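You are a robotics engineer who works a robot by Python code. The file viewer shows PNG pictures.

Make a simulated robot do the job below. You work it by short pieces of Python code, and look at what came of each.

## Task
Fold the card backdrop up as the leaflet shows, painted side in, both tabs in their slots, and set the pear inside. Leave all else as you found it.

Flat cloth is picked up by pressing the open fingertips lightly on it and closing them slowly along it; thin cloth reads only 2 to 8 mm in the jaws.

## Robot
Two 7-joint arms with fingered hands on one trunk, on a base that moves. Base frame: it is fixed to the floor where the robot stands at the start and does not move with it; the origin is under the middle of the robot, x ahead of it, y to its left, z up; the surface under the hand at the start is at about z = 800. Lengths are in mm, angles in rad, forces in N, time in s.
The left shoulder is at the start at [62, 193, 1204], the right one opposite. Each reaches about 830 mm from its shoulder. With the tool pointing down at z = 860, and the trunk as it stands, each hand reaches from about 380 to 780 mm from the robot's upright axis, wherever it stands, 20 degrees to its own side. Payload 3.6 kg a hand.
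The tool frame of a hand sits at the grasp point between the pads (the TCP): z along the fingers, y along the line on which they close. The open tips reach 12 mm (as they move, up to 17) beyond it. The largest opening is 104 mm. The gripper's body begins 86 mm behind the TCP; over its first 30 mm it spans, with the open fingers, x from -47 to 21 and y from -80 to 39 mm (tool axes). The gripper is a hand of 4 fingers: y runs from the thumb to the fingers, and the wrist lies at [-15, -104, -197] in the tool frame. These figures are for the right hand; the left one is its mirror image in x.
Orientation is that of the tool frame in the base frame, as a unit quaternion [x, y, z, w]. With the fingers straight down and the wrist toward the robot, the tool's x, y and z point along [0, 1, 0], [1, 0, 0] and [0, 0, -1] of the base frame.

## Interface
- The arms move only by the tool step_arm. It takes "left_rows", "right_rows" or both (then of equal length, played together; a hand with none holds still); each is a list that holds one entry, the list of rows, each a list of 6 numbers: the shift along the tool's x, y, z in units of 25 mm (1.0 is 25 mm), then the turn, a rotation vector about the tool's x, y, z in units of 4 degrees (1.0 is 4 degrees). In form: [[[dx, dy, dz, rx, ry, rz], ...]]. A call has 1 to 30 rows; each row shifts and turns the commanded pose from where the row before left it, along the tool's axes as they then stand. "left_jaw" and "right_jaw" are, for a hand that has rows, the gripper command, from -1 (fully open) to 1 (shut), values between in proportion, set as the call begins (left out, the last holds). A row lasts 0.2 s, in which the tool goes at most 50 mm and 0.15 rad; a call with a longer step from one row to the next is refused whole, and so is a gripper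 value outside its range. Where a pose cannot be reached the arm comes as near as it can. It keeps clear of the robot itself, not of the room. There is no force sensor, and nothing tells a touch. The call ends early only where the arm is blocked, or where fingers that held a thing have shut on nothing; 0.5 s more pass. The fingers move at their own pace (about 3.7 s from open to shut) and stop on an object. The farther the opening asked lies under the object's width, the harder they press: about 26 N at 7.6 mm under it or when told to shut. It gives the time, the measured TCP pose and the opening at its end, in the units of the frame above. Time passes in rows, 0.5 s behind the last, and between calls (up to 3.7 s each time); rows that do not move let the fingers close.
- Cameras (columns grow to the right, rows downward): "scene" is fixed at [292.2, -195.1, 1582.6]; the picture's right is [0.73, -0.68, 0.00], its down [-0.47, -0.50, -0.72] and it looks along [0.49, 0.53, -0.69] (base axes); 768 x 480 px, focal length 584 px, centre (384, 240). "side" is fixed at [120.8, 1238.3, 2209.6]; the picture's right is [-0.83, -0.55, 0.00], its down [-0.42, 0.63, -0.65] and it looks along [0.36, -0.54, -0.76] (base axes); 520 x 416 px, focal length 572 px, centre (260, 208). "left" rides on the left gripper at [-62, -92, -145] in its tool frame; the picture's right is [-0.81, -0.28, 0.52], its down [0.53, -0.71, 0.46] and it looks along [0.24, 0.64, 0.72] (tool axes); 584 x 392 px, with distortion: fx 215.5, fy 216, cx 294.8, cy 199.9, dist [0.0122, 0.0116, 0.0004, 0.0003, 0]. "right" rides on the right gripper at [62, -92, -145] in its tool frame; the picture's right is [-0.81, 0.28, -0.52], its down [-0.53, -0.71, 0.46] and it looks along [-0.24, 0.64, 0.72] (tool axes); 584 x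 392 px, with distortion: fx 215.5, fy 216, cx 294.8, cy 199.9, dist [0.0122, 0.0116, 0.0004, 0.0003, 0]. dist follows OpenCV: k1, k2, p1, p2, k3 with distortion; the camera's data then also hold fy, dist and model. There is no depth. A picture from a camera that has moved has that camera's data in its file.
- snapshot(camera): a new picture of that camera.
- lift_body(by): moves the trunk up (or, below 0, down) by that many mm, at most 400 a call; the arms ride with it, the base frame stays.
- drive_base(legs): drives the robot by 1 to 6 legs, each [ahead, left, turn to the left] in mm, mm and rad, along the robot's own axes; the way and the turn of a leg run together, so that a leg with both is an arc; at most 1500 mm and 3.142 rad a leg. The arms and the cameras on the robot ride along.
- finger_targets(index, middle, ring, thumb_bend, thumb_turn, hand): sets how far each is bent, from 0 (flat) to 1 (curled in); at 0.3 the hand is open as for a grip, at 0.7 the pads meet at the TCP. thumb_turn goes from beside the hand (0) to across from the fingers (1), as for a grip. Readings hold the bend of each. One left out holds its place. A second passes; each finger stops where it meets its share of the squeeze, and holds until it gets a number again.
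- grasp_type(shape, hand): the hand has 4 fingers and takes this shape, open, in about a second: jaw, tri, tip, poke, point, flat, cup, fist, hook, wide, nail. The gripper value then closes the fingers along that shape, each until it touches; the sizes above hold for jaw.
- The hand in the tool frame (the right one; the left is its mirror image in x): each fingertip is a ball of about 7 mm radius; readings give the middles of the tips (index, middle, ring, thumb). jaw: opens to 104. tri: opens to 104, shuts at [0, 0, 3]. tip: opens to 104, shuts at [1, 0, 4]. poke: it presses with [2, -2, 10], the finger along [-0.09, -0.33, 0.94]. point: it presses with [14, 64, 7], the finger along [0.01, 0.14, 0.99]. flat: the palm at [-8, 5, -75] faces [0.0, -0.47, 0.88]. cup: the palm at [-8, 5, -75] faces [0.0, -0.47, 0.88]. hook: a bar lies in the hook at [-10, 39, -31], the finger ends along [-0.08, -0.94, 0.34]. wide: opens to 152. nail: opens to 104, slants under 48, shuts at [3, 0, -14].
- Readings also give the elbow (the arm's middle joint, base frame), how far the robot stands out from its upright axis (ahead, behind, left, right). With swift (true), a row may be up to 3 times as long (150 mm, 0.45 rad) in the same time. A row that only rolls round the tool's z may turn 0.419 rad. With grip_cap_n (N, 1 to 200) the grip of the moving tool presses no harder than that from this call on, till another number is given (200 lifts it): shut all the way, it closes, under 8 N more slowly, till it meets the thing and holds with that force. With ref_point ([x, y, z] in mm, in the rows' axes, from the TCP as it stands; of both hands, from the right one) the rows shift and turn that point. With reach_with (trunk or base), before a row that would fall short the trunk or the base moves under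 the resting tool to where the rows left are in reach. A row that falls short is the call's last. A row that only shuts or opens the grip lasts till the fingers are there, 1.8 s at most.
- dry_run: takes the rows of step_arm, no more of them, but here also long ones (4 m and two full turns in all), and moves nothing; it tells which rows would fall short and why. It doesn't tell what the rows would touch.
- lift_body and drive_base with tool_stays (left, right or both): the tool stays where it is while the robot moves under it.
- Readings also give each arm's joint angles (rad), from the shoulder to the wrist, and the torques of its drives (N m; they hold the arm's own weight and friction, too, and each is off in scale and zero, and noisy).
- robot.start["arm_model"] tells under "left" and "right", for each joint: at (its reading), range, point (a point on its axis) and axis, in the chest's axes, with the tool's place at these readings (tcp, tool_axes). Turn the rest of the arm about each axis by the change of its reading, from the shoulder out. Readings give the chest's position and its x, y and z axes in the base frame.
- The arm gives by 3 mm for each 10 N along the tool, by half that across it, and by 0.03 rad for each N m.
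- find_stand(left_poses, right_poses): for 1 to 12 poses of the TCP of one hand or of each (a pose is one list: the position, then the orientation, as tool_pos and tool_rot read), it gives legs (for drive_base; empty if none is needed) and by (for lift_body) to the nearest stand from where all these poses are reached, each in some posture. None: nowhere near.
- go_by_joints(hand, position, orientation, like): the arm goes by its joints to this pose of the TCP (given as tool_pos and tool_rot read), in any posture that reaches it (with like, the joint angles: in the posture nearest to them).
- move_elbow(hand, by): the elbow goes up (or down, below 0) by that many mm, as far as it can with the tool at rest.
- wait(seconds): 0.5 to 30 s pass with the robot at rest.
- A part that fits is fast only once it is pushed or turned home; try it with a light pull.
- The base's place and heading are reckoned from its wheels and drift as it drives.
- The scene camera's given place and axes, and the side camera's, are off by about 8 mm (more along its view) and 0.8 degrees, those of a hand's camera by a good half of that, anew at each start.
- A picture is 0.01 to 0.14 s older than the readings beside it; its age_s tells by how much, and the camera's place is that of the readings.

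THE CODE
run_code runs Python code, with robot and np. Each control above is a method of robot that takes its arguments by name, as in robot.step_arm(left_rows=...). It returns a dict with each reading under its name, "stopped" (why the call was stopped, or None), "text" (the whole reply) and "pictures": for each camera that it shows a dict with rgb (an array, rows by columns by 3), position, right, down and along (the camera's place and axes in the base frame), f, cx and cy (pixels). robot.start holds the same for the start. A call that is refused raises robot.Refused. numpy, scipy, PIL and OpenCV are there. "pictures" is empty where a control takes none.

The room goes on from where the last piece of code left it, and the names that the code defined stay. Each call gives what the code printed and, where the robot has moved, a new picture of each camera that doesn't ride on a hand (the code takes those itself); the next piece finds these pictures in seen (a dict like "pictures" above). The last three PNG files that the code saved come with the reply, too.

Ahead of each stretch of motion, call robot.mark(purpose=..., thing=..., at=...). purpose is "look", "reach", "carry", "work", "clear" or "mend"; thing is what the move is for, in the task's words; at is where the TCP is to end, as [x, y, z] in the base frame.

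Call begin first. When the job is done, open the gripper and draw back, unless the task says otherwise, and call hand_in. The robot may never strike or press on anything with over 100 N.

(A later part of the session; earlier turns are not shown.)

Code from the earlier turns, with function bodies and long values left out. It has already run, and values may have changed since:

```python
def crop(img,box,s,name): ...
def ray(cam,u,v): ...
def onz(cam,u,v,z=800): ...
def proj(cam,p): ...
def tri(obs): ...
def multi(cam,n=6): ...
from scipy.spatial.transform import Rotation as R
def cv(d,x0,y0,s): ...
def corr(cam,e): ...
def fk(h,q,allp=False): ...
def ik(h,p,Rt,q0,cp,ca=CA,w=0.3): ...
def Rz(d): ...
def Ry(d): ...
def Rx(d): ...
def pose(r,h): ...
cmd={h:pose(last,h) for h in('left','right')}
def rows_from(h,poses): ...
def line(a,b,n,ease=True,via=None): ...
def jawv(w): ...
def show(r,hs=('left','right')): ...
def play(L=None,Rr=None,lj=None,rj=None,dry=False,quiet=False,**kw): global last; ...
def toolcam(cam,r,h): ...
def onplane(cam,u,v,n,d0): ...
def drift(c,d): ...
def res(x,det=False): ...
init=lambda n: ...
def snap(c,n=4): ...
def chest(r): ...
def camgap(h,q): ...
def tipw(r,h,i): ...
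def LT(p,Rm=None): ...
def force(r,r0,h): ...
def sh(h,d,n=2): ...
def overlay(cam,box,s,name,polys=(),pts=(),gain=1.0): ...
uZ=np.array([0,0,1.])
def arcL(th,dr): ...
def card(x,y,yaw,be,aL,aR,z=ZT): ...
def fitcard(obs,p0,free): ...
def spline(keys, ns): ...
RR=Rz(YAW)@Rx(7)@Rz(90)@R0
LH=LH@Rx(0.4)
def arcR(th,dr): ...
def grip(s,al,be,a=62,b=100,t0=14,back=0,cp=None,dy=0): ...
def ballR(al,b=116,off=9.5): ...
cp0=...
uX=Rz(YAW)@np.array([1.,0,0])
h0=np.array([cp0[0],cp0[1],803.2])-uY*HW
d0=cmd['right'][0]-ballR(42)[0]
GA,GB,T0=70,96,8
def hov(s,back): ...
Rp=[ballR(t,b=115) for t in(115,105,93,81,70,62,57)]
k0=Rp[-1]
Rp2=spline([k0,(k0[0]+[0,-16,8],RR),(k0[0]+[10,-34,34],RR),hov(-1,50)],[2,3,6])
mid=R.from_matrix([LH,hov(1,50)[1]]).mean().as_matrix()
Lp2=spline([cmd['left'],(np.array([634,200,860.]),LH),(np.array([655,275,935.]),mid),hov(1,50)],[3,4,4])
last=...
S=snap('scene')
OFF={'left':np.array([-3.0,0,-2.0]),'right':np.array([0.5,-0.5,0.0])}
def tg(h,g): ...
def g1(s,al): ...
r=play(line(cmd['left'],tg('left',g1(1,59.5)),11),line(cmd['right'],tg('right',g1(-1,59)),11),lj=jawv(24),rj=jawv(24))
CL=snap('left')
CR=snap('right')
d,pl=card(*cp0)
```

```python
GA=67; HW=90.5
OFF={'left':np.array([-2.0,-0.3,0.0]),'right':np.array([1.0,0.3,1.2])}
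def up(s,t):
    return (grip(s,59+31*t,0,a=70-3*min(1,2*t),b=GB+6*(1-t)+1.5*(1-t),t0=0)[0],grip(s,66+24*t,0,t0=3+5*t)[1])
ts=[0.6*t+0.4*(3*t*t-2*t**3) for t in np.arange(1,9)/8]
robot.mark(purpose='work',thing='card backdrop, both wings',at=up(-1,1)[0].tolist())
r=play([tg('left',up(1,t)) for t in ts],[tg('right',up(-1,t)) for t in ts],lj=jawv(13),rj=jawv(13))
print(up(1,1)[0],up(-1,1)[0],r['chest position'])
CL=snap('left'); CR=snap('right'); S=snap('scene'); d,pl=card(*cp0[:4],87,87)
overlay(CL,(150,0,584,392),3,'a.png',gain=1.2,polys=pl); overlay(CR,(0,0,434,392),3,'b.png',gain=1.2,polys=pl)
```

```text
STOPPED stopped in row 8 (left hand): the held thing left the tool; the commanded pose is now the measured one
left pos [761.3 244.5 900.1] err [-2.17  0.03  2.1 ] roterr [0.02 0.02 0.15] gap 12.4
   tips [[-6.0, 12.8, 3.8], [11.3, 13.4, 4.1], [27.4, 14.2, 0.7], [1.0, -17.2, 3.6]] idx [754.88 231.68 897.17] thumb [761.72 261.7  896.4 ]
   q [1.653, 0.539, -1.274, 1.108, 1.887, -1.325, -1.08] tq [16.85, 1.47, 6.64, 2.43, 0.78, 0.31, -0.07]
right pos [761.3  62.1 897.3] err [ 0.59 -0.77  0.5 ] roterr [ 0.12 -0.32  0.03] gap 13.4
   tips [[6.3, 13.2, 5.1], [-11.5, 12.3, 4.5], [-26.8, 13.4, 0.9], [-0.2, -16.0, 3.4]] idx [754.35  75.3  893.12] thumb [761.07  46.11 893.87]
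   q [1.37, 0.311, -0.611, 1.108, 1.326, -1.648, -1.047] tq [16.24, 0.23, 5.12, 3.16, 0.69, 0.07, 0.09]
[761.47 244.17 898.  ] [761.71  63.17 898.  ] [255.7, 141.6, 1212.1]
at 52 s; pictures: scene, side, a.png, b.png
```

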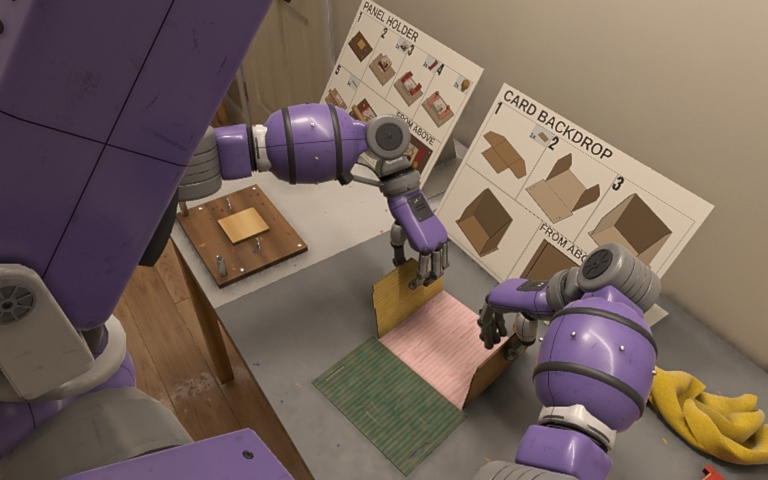

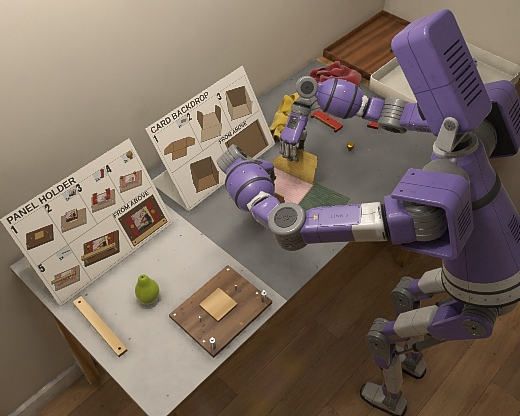

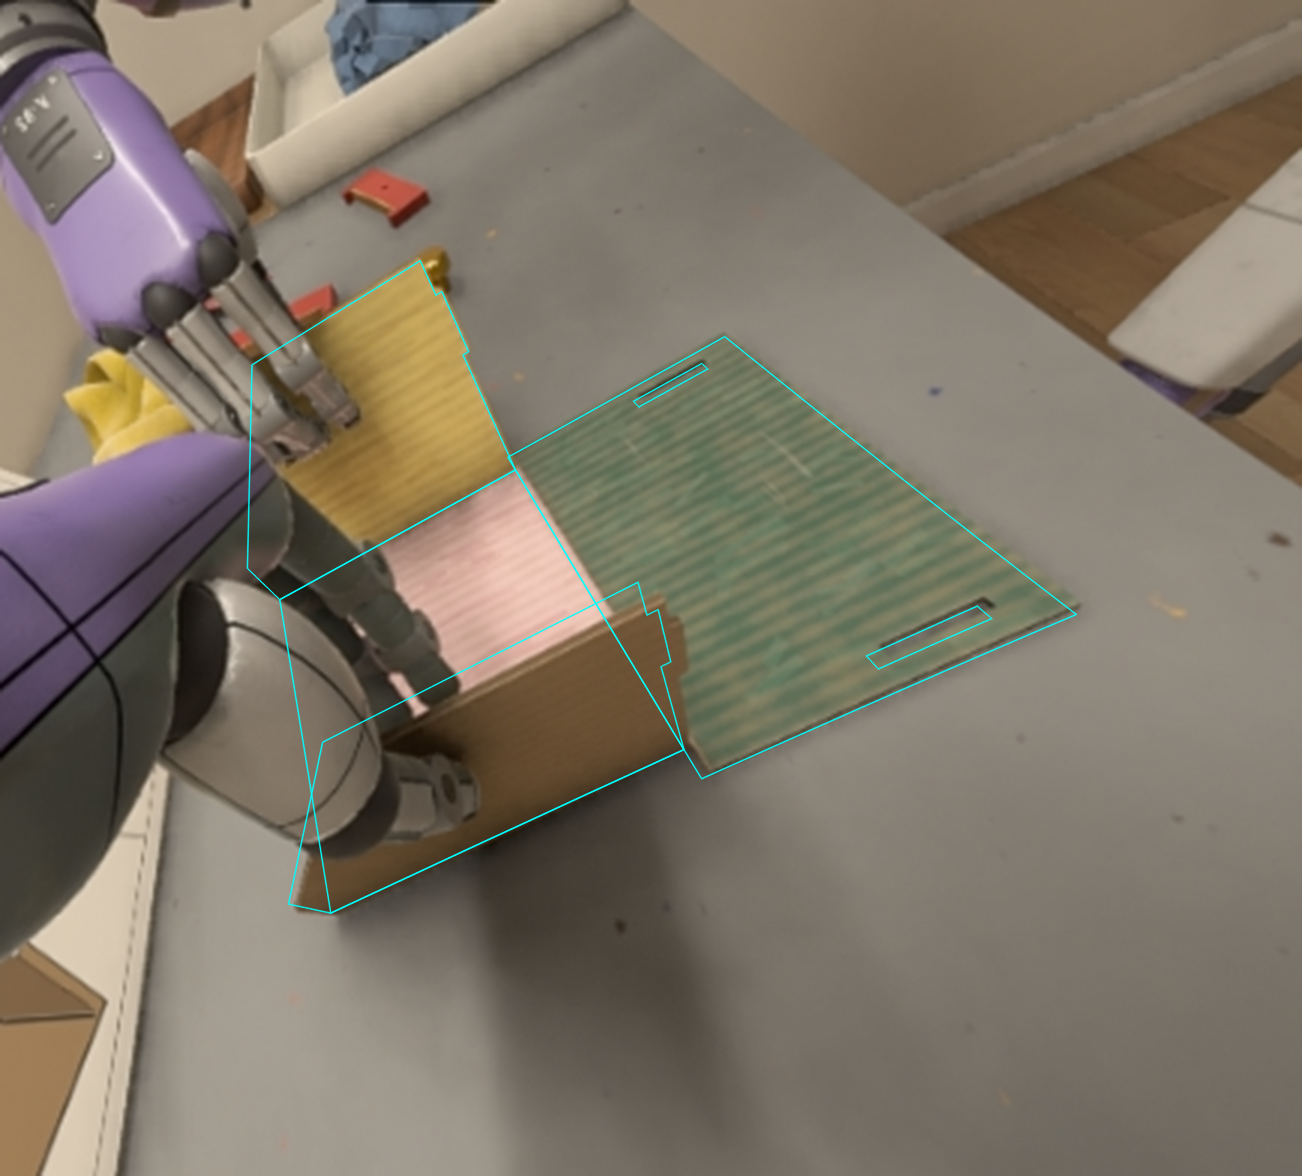

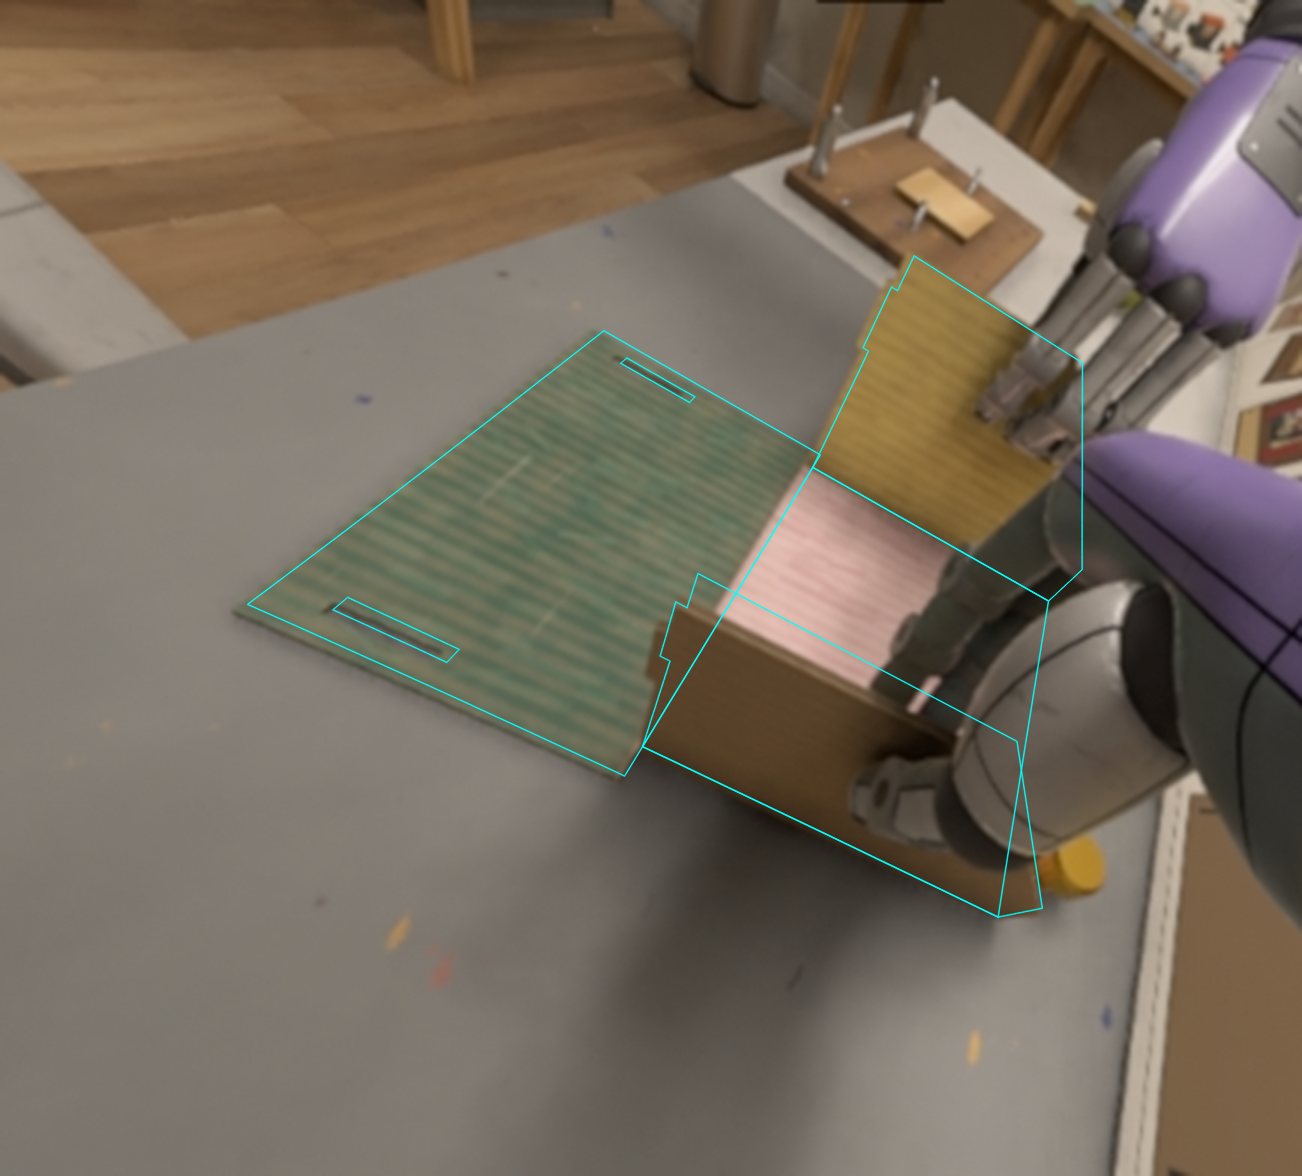

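```python
cmd['left']=(pose(last,'left')[0],cmd['left'][1]); cmd['right']=((pose(last,'right')[0]+cmd['right'][0])/2,cmd['right'][1])
rfree=last
Lp=sh('left',[0,-0.6,-2.5],2); Rp=sh('right',[0,0.5,0],2)
robot.mark(purpose='work',thing='card backdrop, both wings',at=Rp[-1][0].tolist())
r=play(Lp+Lp[-1:]*3,Rp+Rp[-1:]*3,lj=1,rj=1,grip_cap_n=22)
print(r['left_bend'],r['right_bend'])
CL=snap('left'); CR=snap('right'); S=snap('scene')
overlay(CL,(210,60,540,330),4.5,'a.png',gain=1.3); overlay(CR,(50,60,380,330),4.5,'b.png',gain=1.3); overlay(S,(300,220,560,480),5,'c.png',gain=1.2)
```

```text
left pos [762.5 244.7 897.6] err [1.2 0.8 0. ] roterr [-0.22 -0.2   0.06] gap 0.4
   tips [[-5.6, 3.2, 3.8], [12.2, 3.2, 3.6], [26.8, 2.8, 1.4], [0.0, -9.6, 2.0]] idx [756.44 241.47 894.61] thumb [762.21 254.29 895.58]
   q [1.649, 0.536, -1.274, 1.105, 1.887, -1.323, -1.089] tq [16.81, 0.87, 6.74, 1.77, 0.71, 0.29, 0.03]
right pos [760.4  63.6 898.8] err [-0.6   0.62  1.75] roterr [ 0.24 -0.43  0.14] gap 0.8
   tips [[7.3, 2.8, 3.5], [-10.3, 3.4, 2.9], [-27.4, 4.0, -0.4], [1.1, -8.7, 1.8]] idx [752.69  66.38 896.3 ] thumb [759.1   54.9  897.12]
   q [1.367, 0.311, -0.611, 1.114, 1.33, -1.648, -1.047] tq [16.46, 0.81, 4.97, 3.34, 0.68, -0.06, 0.21]
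[0.71, 0.71, 0.71, 0.67, 1.0] [0.71, 0.71, 0.71, 0.68, 1.0]
at 53 s; pictures: scene, side, a.png, b.png, c.png
```

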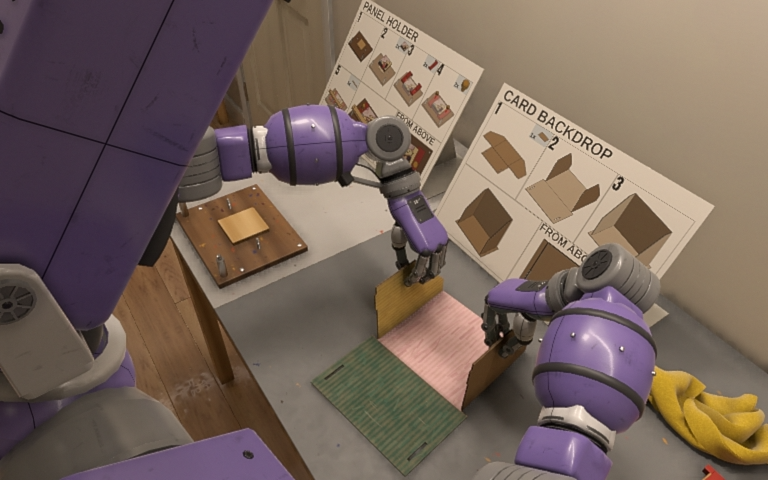

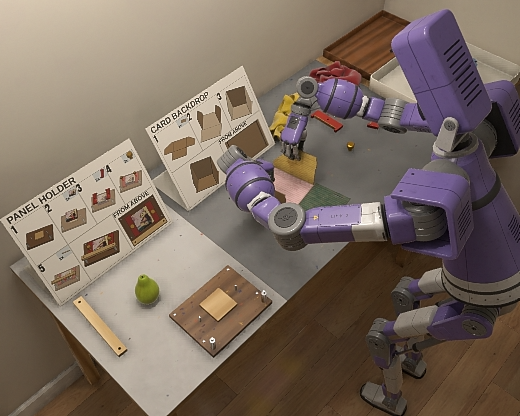

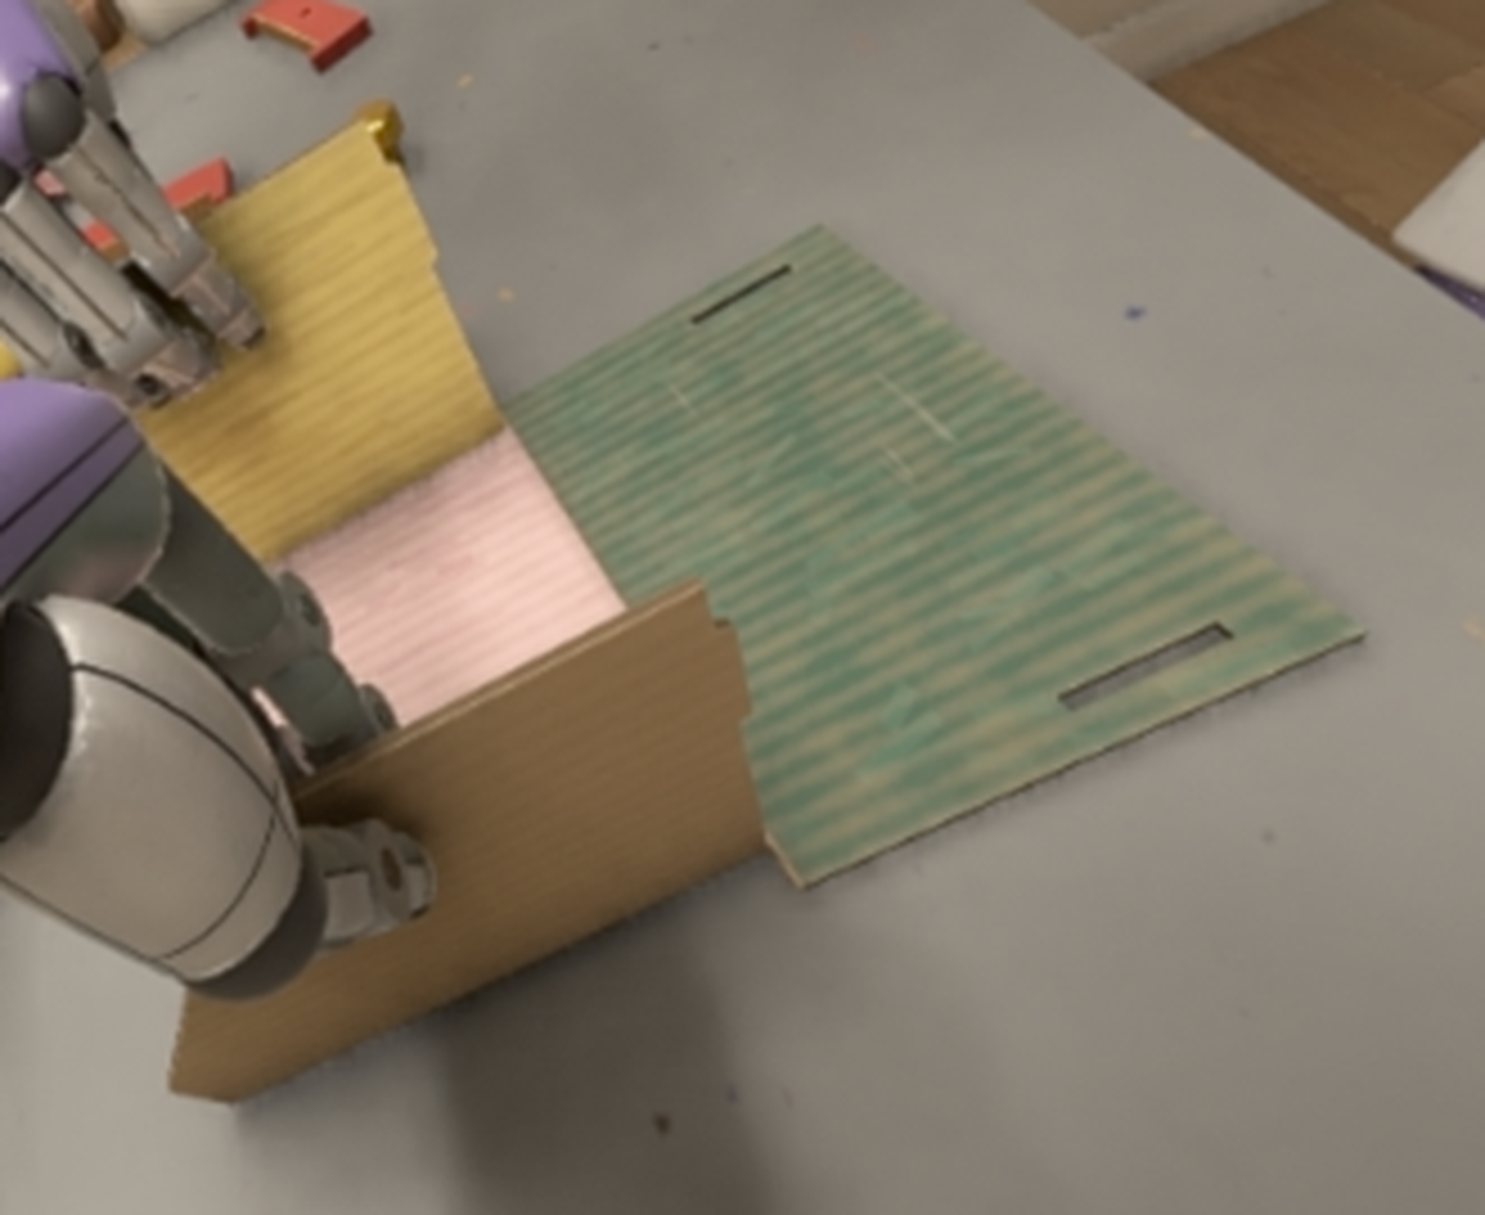

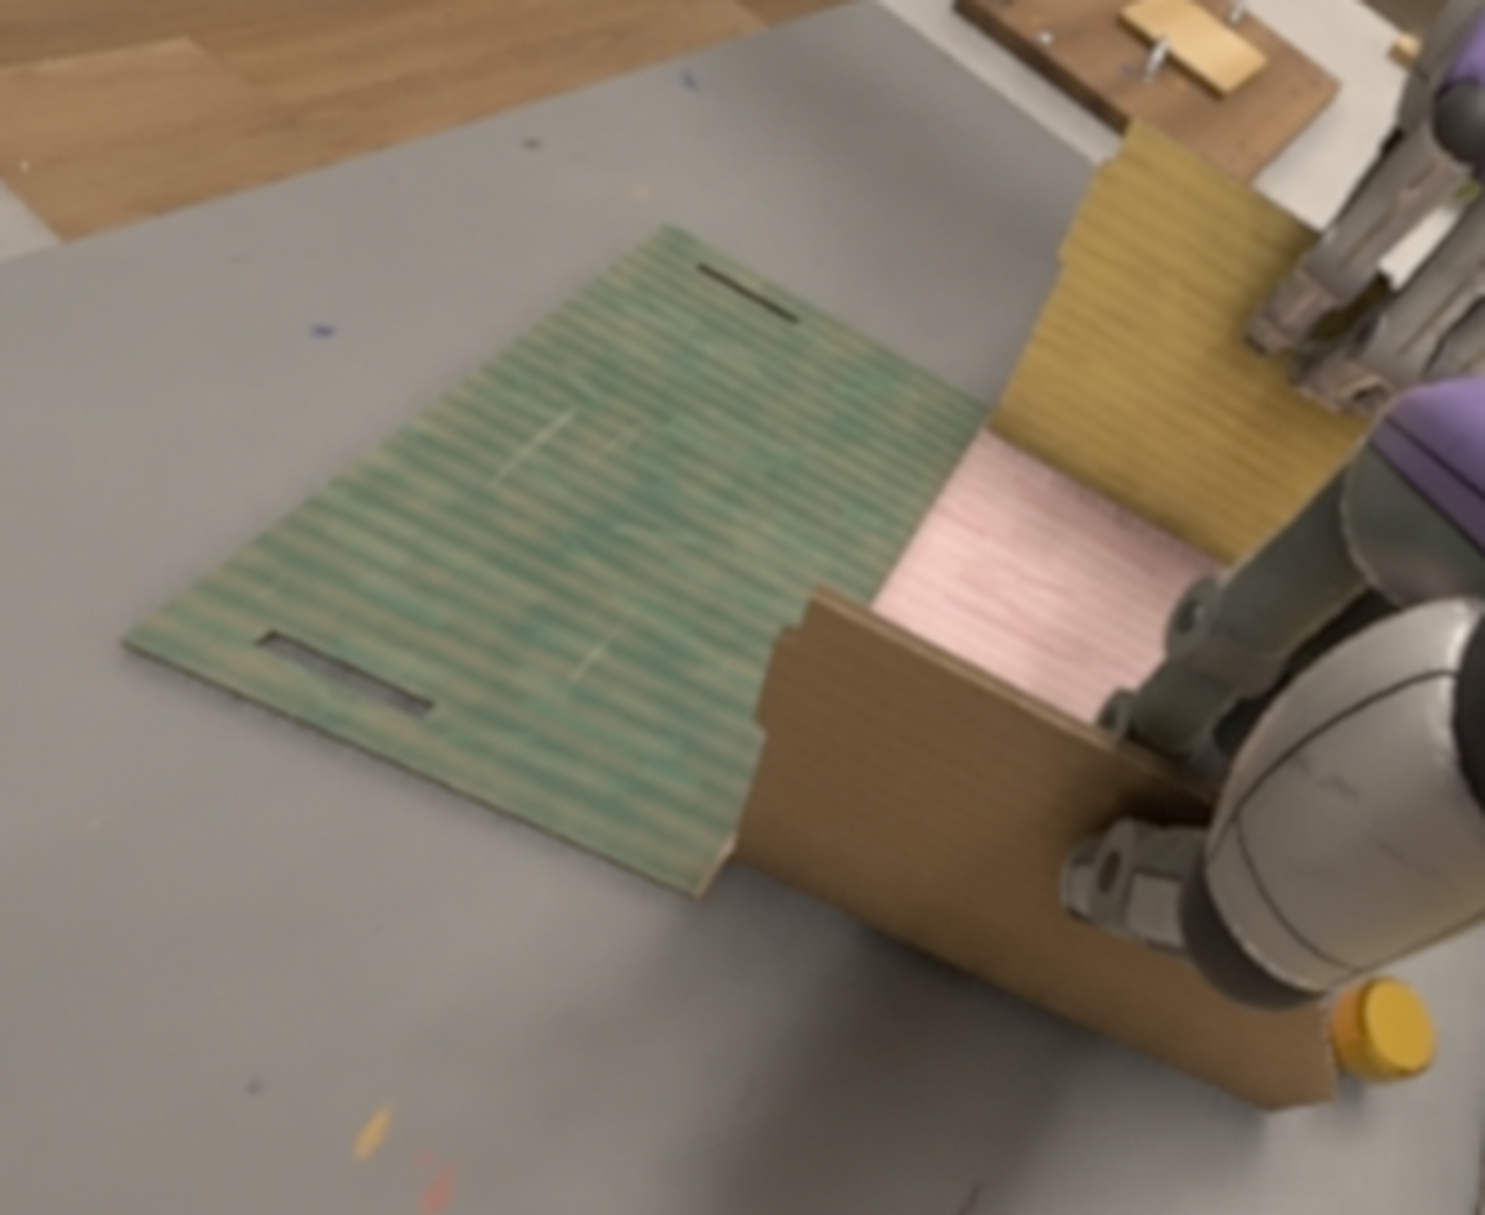

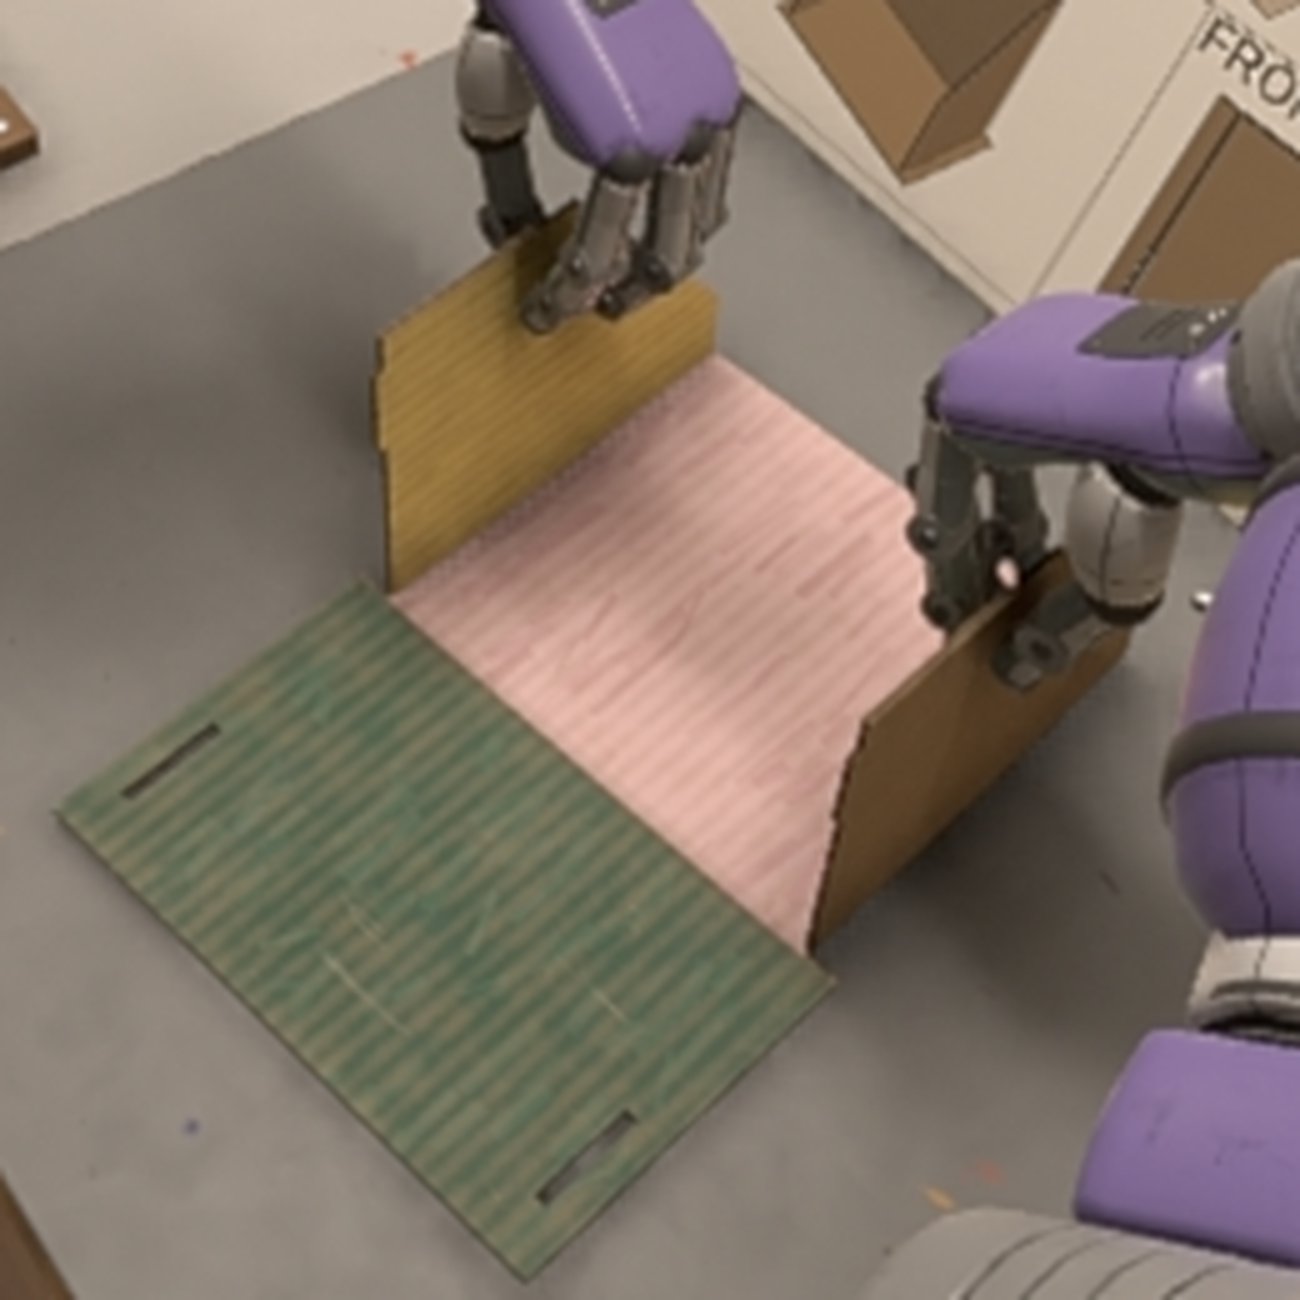

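```python
oL=cv({'fl_NL':(1366,630),'fl_NR':(820,224),'fl_FL':(806,881),'bk_BR':(509,428),'wL_bot_i':(697,577),'wR_bot_i':(368,129),'tabR_i':(439,258),'blue':(1134,313),'slL_a':(1227,628),'slL_b':(1063,703),'slR_a':(790,267),'slR_b':(693,322),'or1':(506,295)},210,60,4.5)
oR=cv({'fl_NL':(668,222),'fl_NR':(123,641),'fl_FR':(696,891),'bk_BL':(984,430),'wR_bot_i':(819,584),'wL_bot_i':(1134,116),'blue':(322,331),'slL_a':(698,266),'slL_b':(800,321),'slR_a':(262,637),'slR_b':(432,711),'or1':(372,1136),'tabL_i':(1056,256)},50,60,4.5)
oS=cv({'fl_NL':(56,811),'fl_NR':(526,1279),'fl_FL':(364,576),'fl_FR':(835,982),'bk_BL':(391,598),'bk_BR':(806,955),'wL_bot_i':(385,341),'wR_bot_i':(866,714),'blue':(191,1126),'slL_a':(125,798),'slL_b':(218,728),'slR_a':(540,1201),'slR_b':(633,1114),'or1':(938,1197),'tabL_i':(383,448)},300,220,5)
def triall(*pairs):
    out={}
    for k in sorted({k for c,o in pairs for k in o}):
        ob=[(c,*o[k]) for c,o in pairs if k in o]
        if len(ob)>1:
            p,e=tri(ob); out[k]=p; print(k,p,[x.tolist() for x in e])
    return out
T1=triall((CL,oL),(CR,oR),(S,oS))
```

```text
bk_BL [691.35 242.76 800.82] [[0.3, -0.2], [0.0, 0.4]]
bk_BR [691.65  61.61 802.92] [[-0.3, -0.0], [-0.3, 0.2]]
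blue [523.99 145.23 799.78] [[-0.3, 0.3], [0.4, -0.9], [0.4, 0.7]]
fl_FL [688.54 254.2  804.93] [[-0.9, -0.2], [-0.5, 0.1]]
fl_FR [691.55  49.12 803.19] [[0.3, -0.4], [0.2, 0.3]]
fl_NL [559.15 253.1  802.83] [[-1.1, 0.5], [-0.2, -0.5], [-0.1, 0.2]]
fl_NR [561.43  47.54 802.95] [[-0.5, 0.3], [0.2, -1.2], [0.3, 0.6]]
or1 [663.9  -14.33 799.82] [[-0.3, 0.1], [0.6, -2.1], [0.8, 0.7]]
slL_a [577.72 241.04 803.27] [[-0.4, 0.6], [-0.1, -0.8], [0.3, 0.5]]
slL_b [615.85 241.42 803.58] [[-0.4, 0.6], [-0.4, -0.5], [0.3, 0.1]]
slR_a [579.79  60.34 803.51] [[-0.2, 0.2], [0.4, -1.1], [0.4, 0.6]]
slR_b [617.51  60.97 803.49] [[-0.5, 0.4], [-0.3, -0.9], [0.2, 0.4]]
tabL_i [689.13 244.18 877.83] [[0.7, -0.3], [-0.1, 0.7]]
wL_bot_i [691.56 246.15 925.46] [[-1.1, 0.3], [-0.1, -0.3], [-0.3, 0.2]]
wR_bot_i [694.21  58.64 924.45] [[-1.0, -0.2], [1.5, -0.6], [-0.7, 1.3]]
at 53 s; pictures: none, as the robot has not moved
```

```python
YAW=0.65; uY=Rz(YAW)@np.array([0,1.,0]); uX=Rz(YAW)@np.array([1.,0,0])
HG=np.array([691.3,152.0,801.8])
G0={h:cmd[h] for h in cmd}
def swing(h,be,dy=3.4,dz=0,G=None):
    p,Rm=(G or G0)[h]; s=1 if h=='left' else -1
    Rb=R.from_rotvec(-uY*np.radians(be)).as_matrix()
    return (HG+Rb@(p-HG)-s*dy*uY+uZ*dz,Rb@Rm)
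bes=[2,6,12,19,26,33,40,47,54,61,67,72,76,78]
Lp=[swing('left',b,dy=3.4*min(1,b/12)) for b in bes]; Rp=[swing('right',b,dy=3.4*min(1,b/12)) for b in bes]
r=play(Lp+[swing('left',84),swing('left',91)],Rp+[swing('right',84),swing('right',91)],dry=True)
if 'every row is in reach' in r['text']:
    robot.mark(purpose='work',thing='card backdrop, back',at=Rp[-1][0].tolist())
    r=play(Lp,Rp); print(r['chest position'],r['left_elbow'],r['right_elbow'])
    CL=snap('left'); CR=snap('right'); S=snap('scene')
    overlay(CL,(150,0,584,392),3,'a.png',gain=1.3); overlay(CR,(0,0,434,392),3,'b.png',gain=1.3); overlay(S,(260,220,520,480),5,'c.png',gain=1.2)
```

```text
every row is in reach
left fingertips at the last pose, as now bent (base frame): [[596.0, 236.0, 865.0], [598.0, 236.0, 883.0], [598.0, 236.0, 898.0], [595.0, 249.0, 871.0]]
right fingertips at the last pose, as now bent (base frame): [[598.0, 67.0, 861.0], [600.0, 68.0, 878.0], [599.0, 68.0, 895.0], [598.0, 55.0, 867.0]]
left pos [609.  237.6 894.9] err [-2.37 -1.2   3.7 ] roterr [0.12 0.04 0.09] gap 0.3
   tips [[-2.6, 2.7, 2.5], [13.1, 3.2, 3.6], [29.2, 2.0, 0.6], [0.4, -10.7, 2.0]] idx [610.49 234.96 891.57] thumb [610.9  248.32 894.72]
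   q [0.592, 1.084, -1.072, 2.396, -0.646, -0.559, -0.009] tq [3.61, 6.5, 3.65, 4.71, -0.09, 0.09, 0.09]
right pos [610.8  64.8 892.4] err [-2.6   0.09  3.61] roterr [ 0.06 -0.72  0.18] gap 0.5
   tips [[7.0, 1.7, 3.2], [-10.3, 3.4, 2.9], [-27.6, 3.5, -0.3], [1.1, -8.7, 1.8]] idx [611.49  66.59 884.75] thumb [612.24  56.14 890.67]
   q [0.108, 0.684, -0.466, 2.37, 0.183, -0.41, -1.127] tq [0.72, 3.72, 3.44, 3.04, 0.1, 0.09, 0.35]
[255.1, 142.8, 1212.8] [311.3, 599.8, 1038.1] [216.3, -238.5, 958.1]
at 56 s; pictures: scene, side, a.png, b.png, c.png
```

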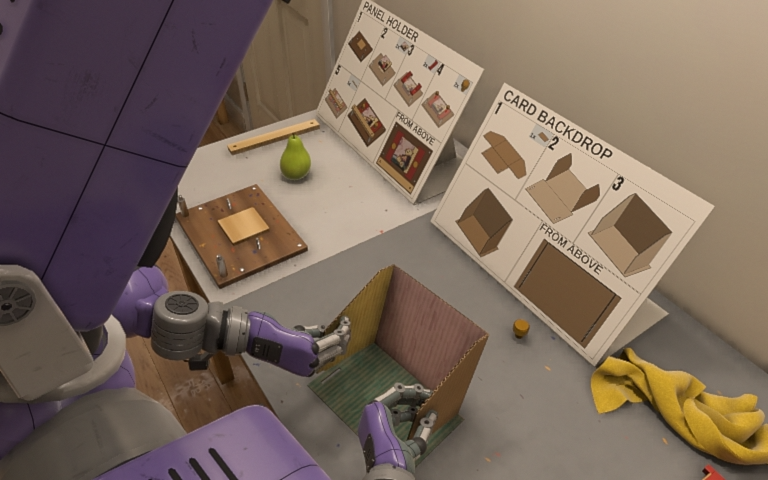

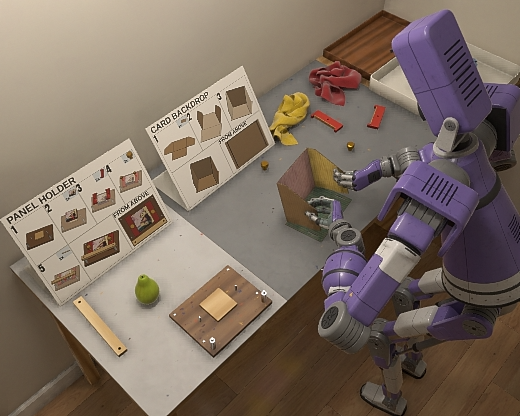

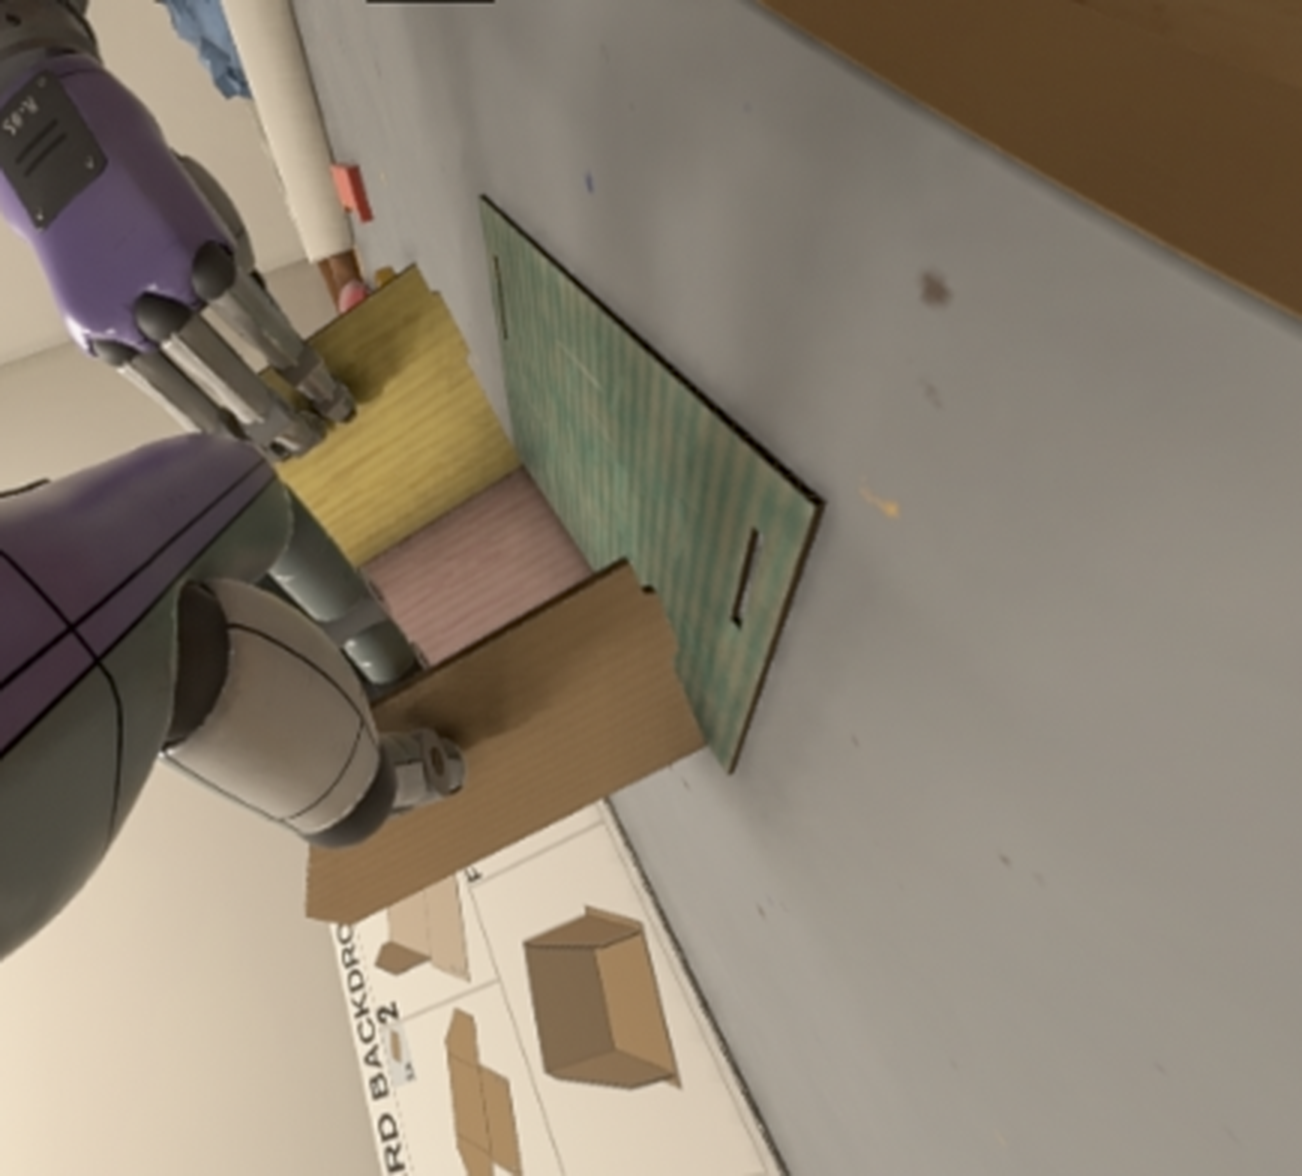

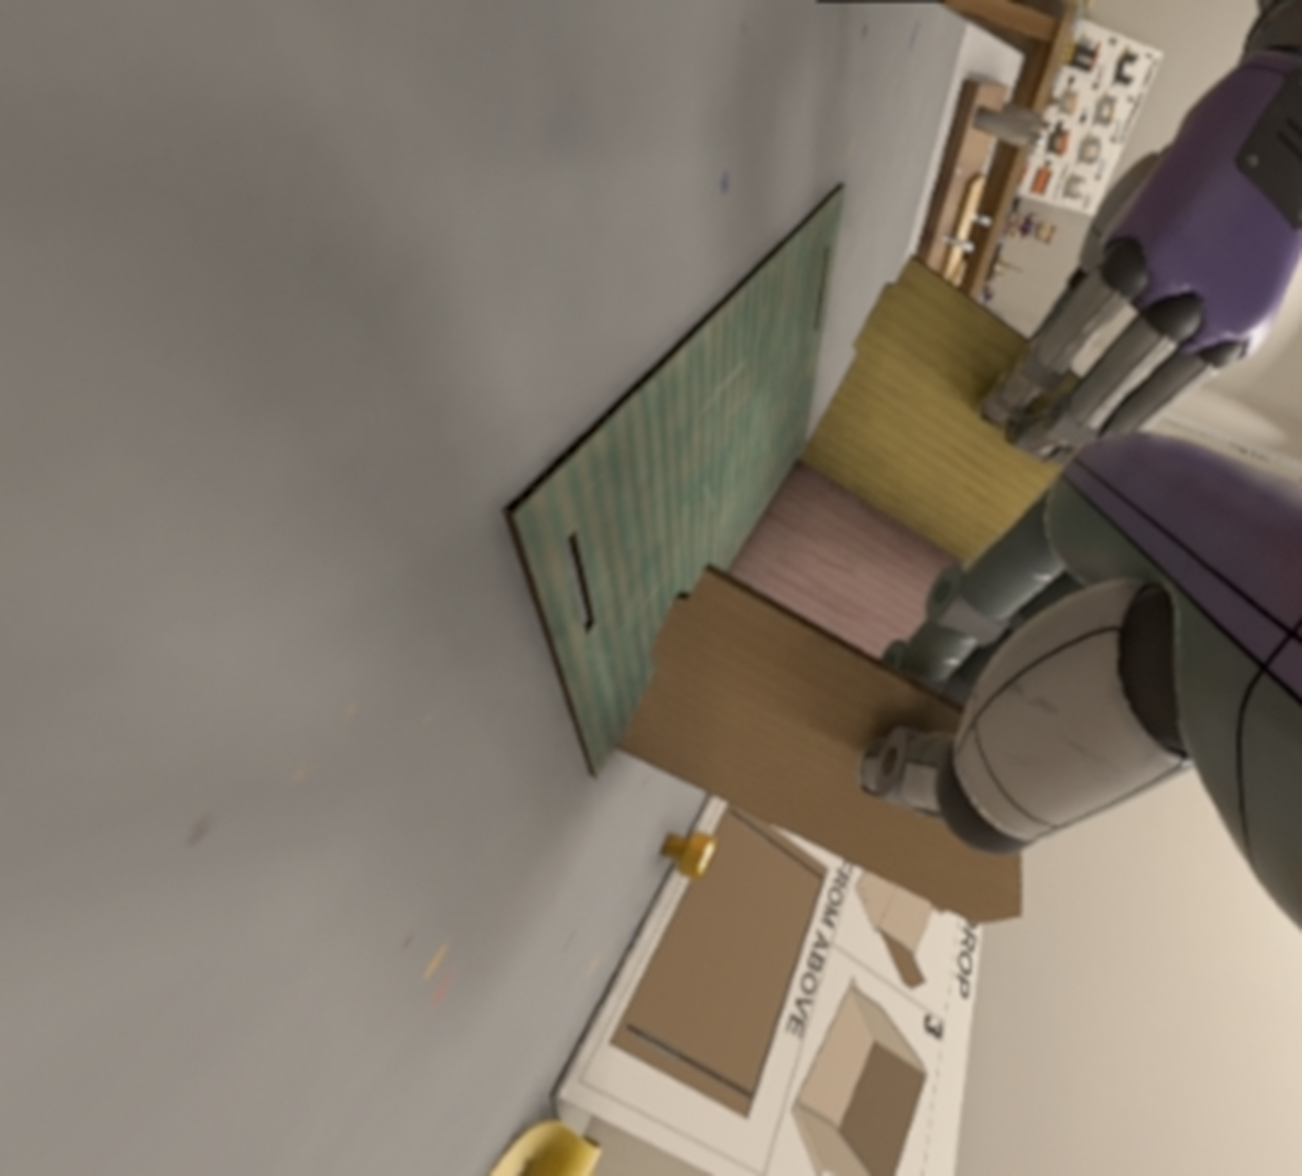

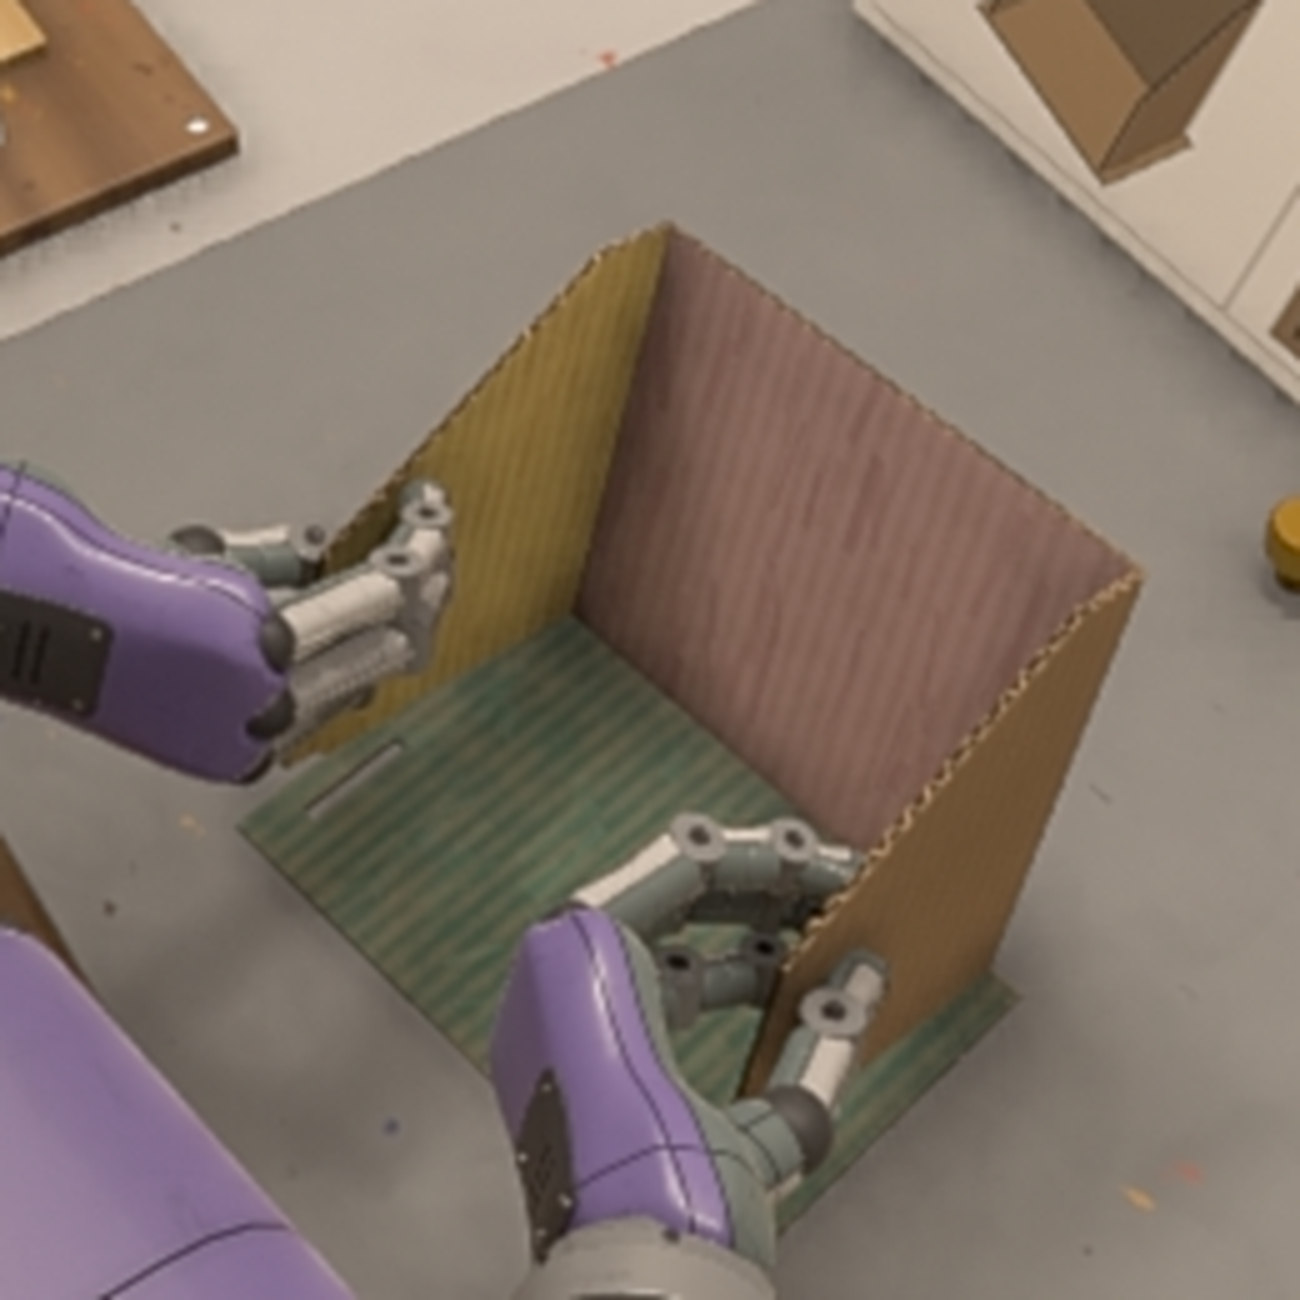

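```python
overlay(CL,(270,50,440,270),6.5,'a.png',gain=1.3); overlay(CR,(155,50,325,270),6.5,'b.png',gain=1.3)
```

```text
at 56 s; pictures: a.png, b.png
```

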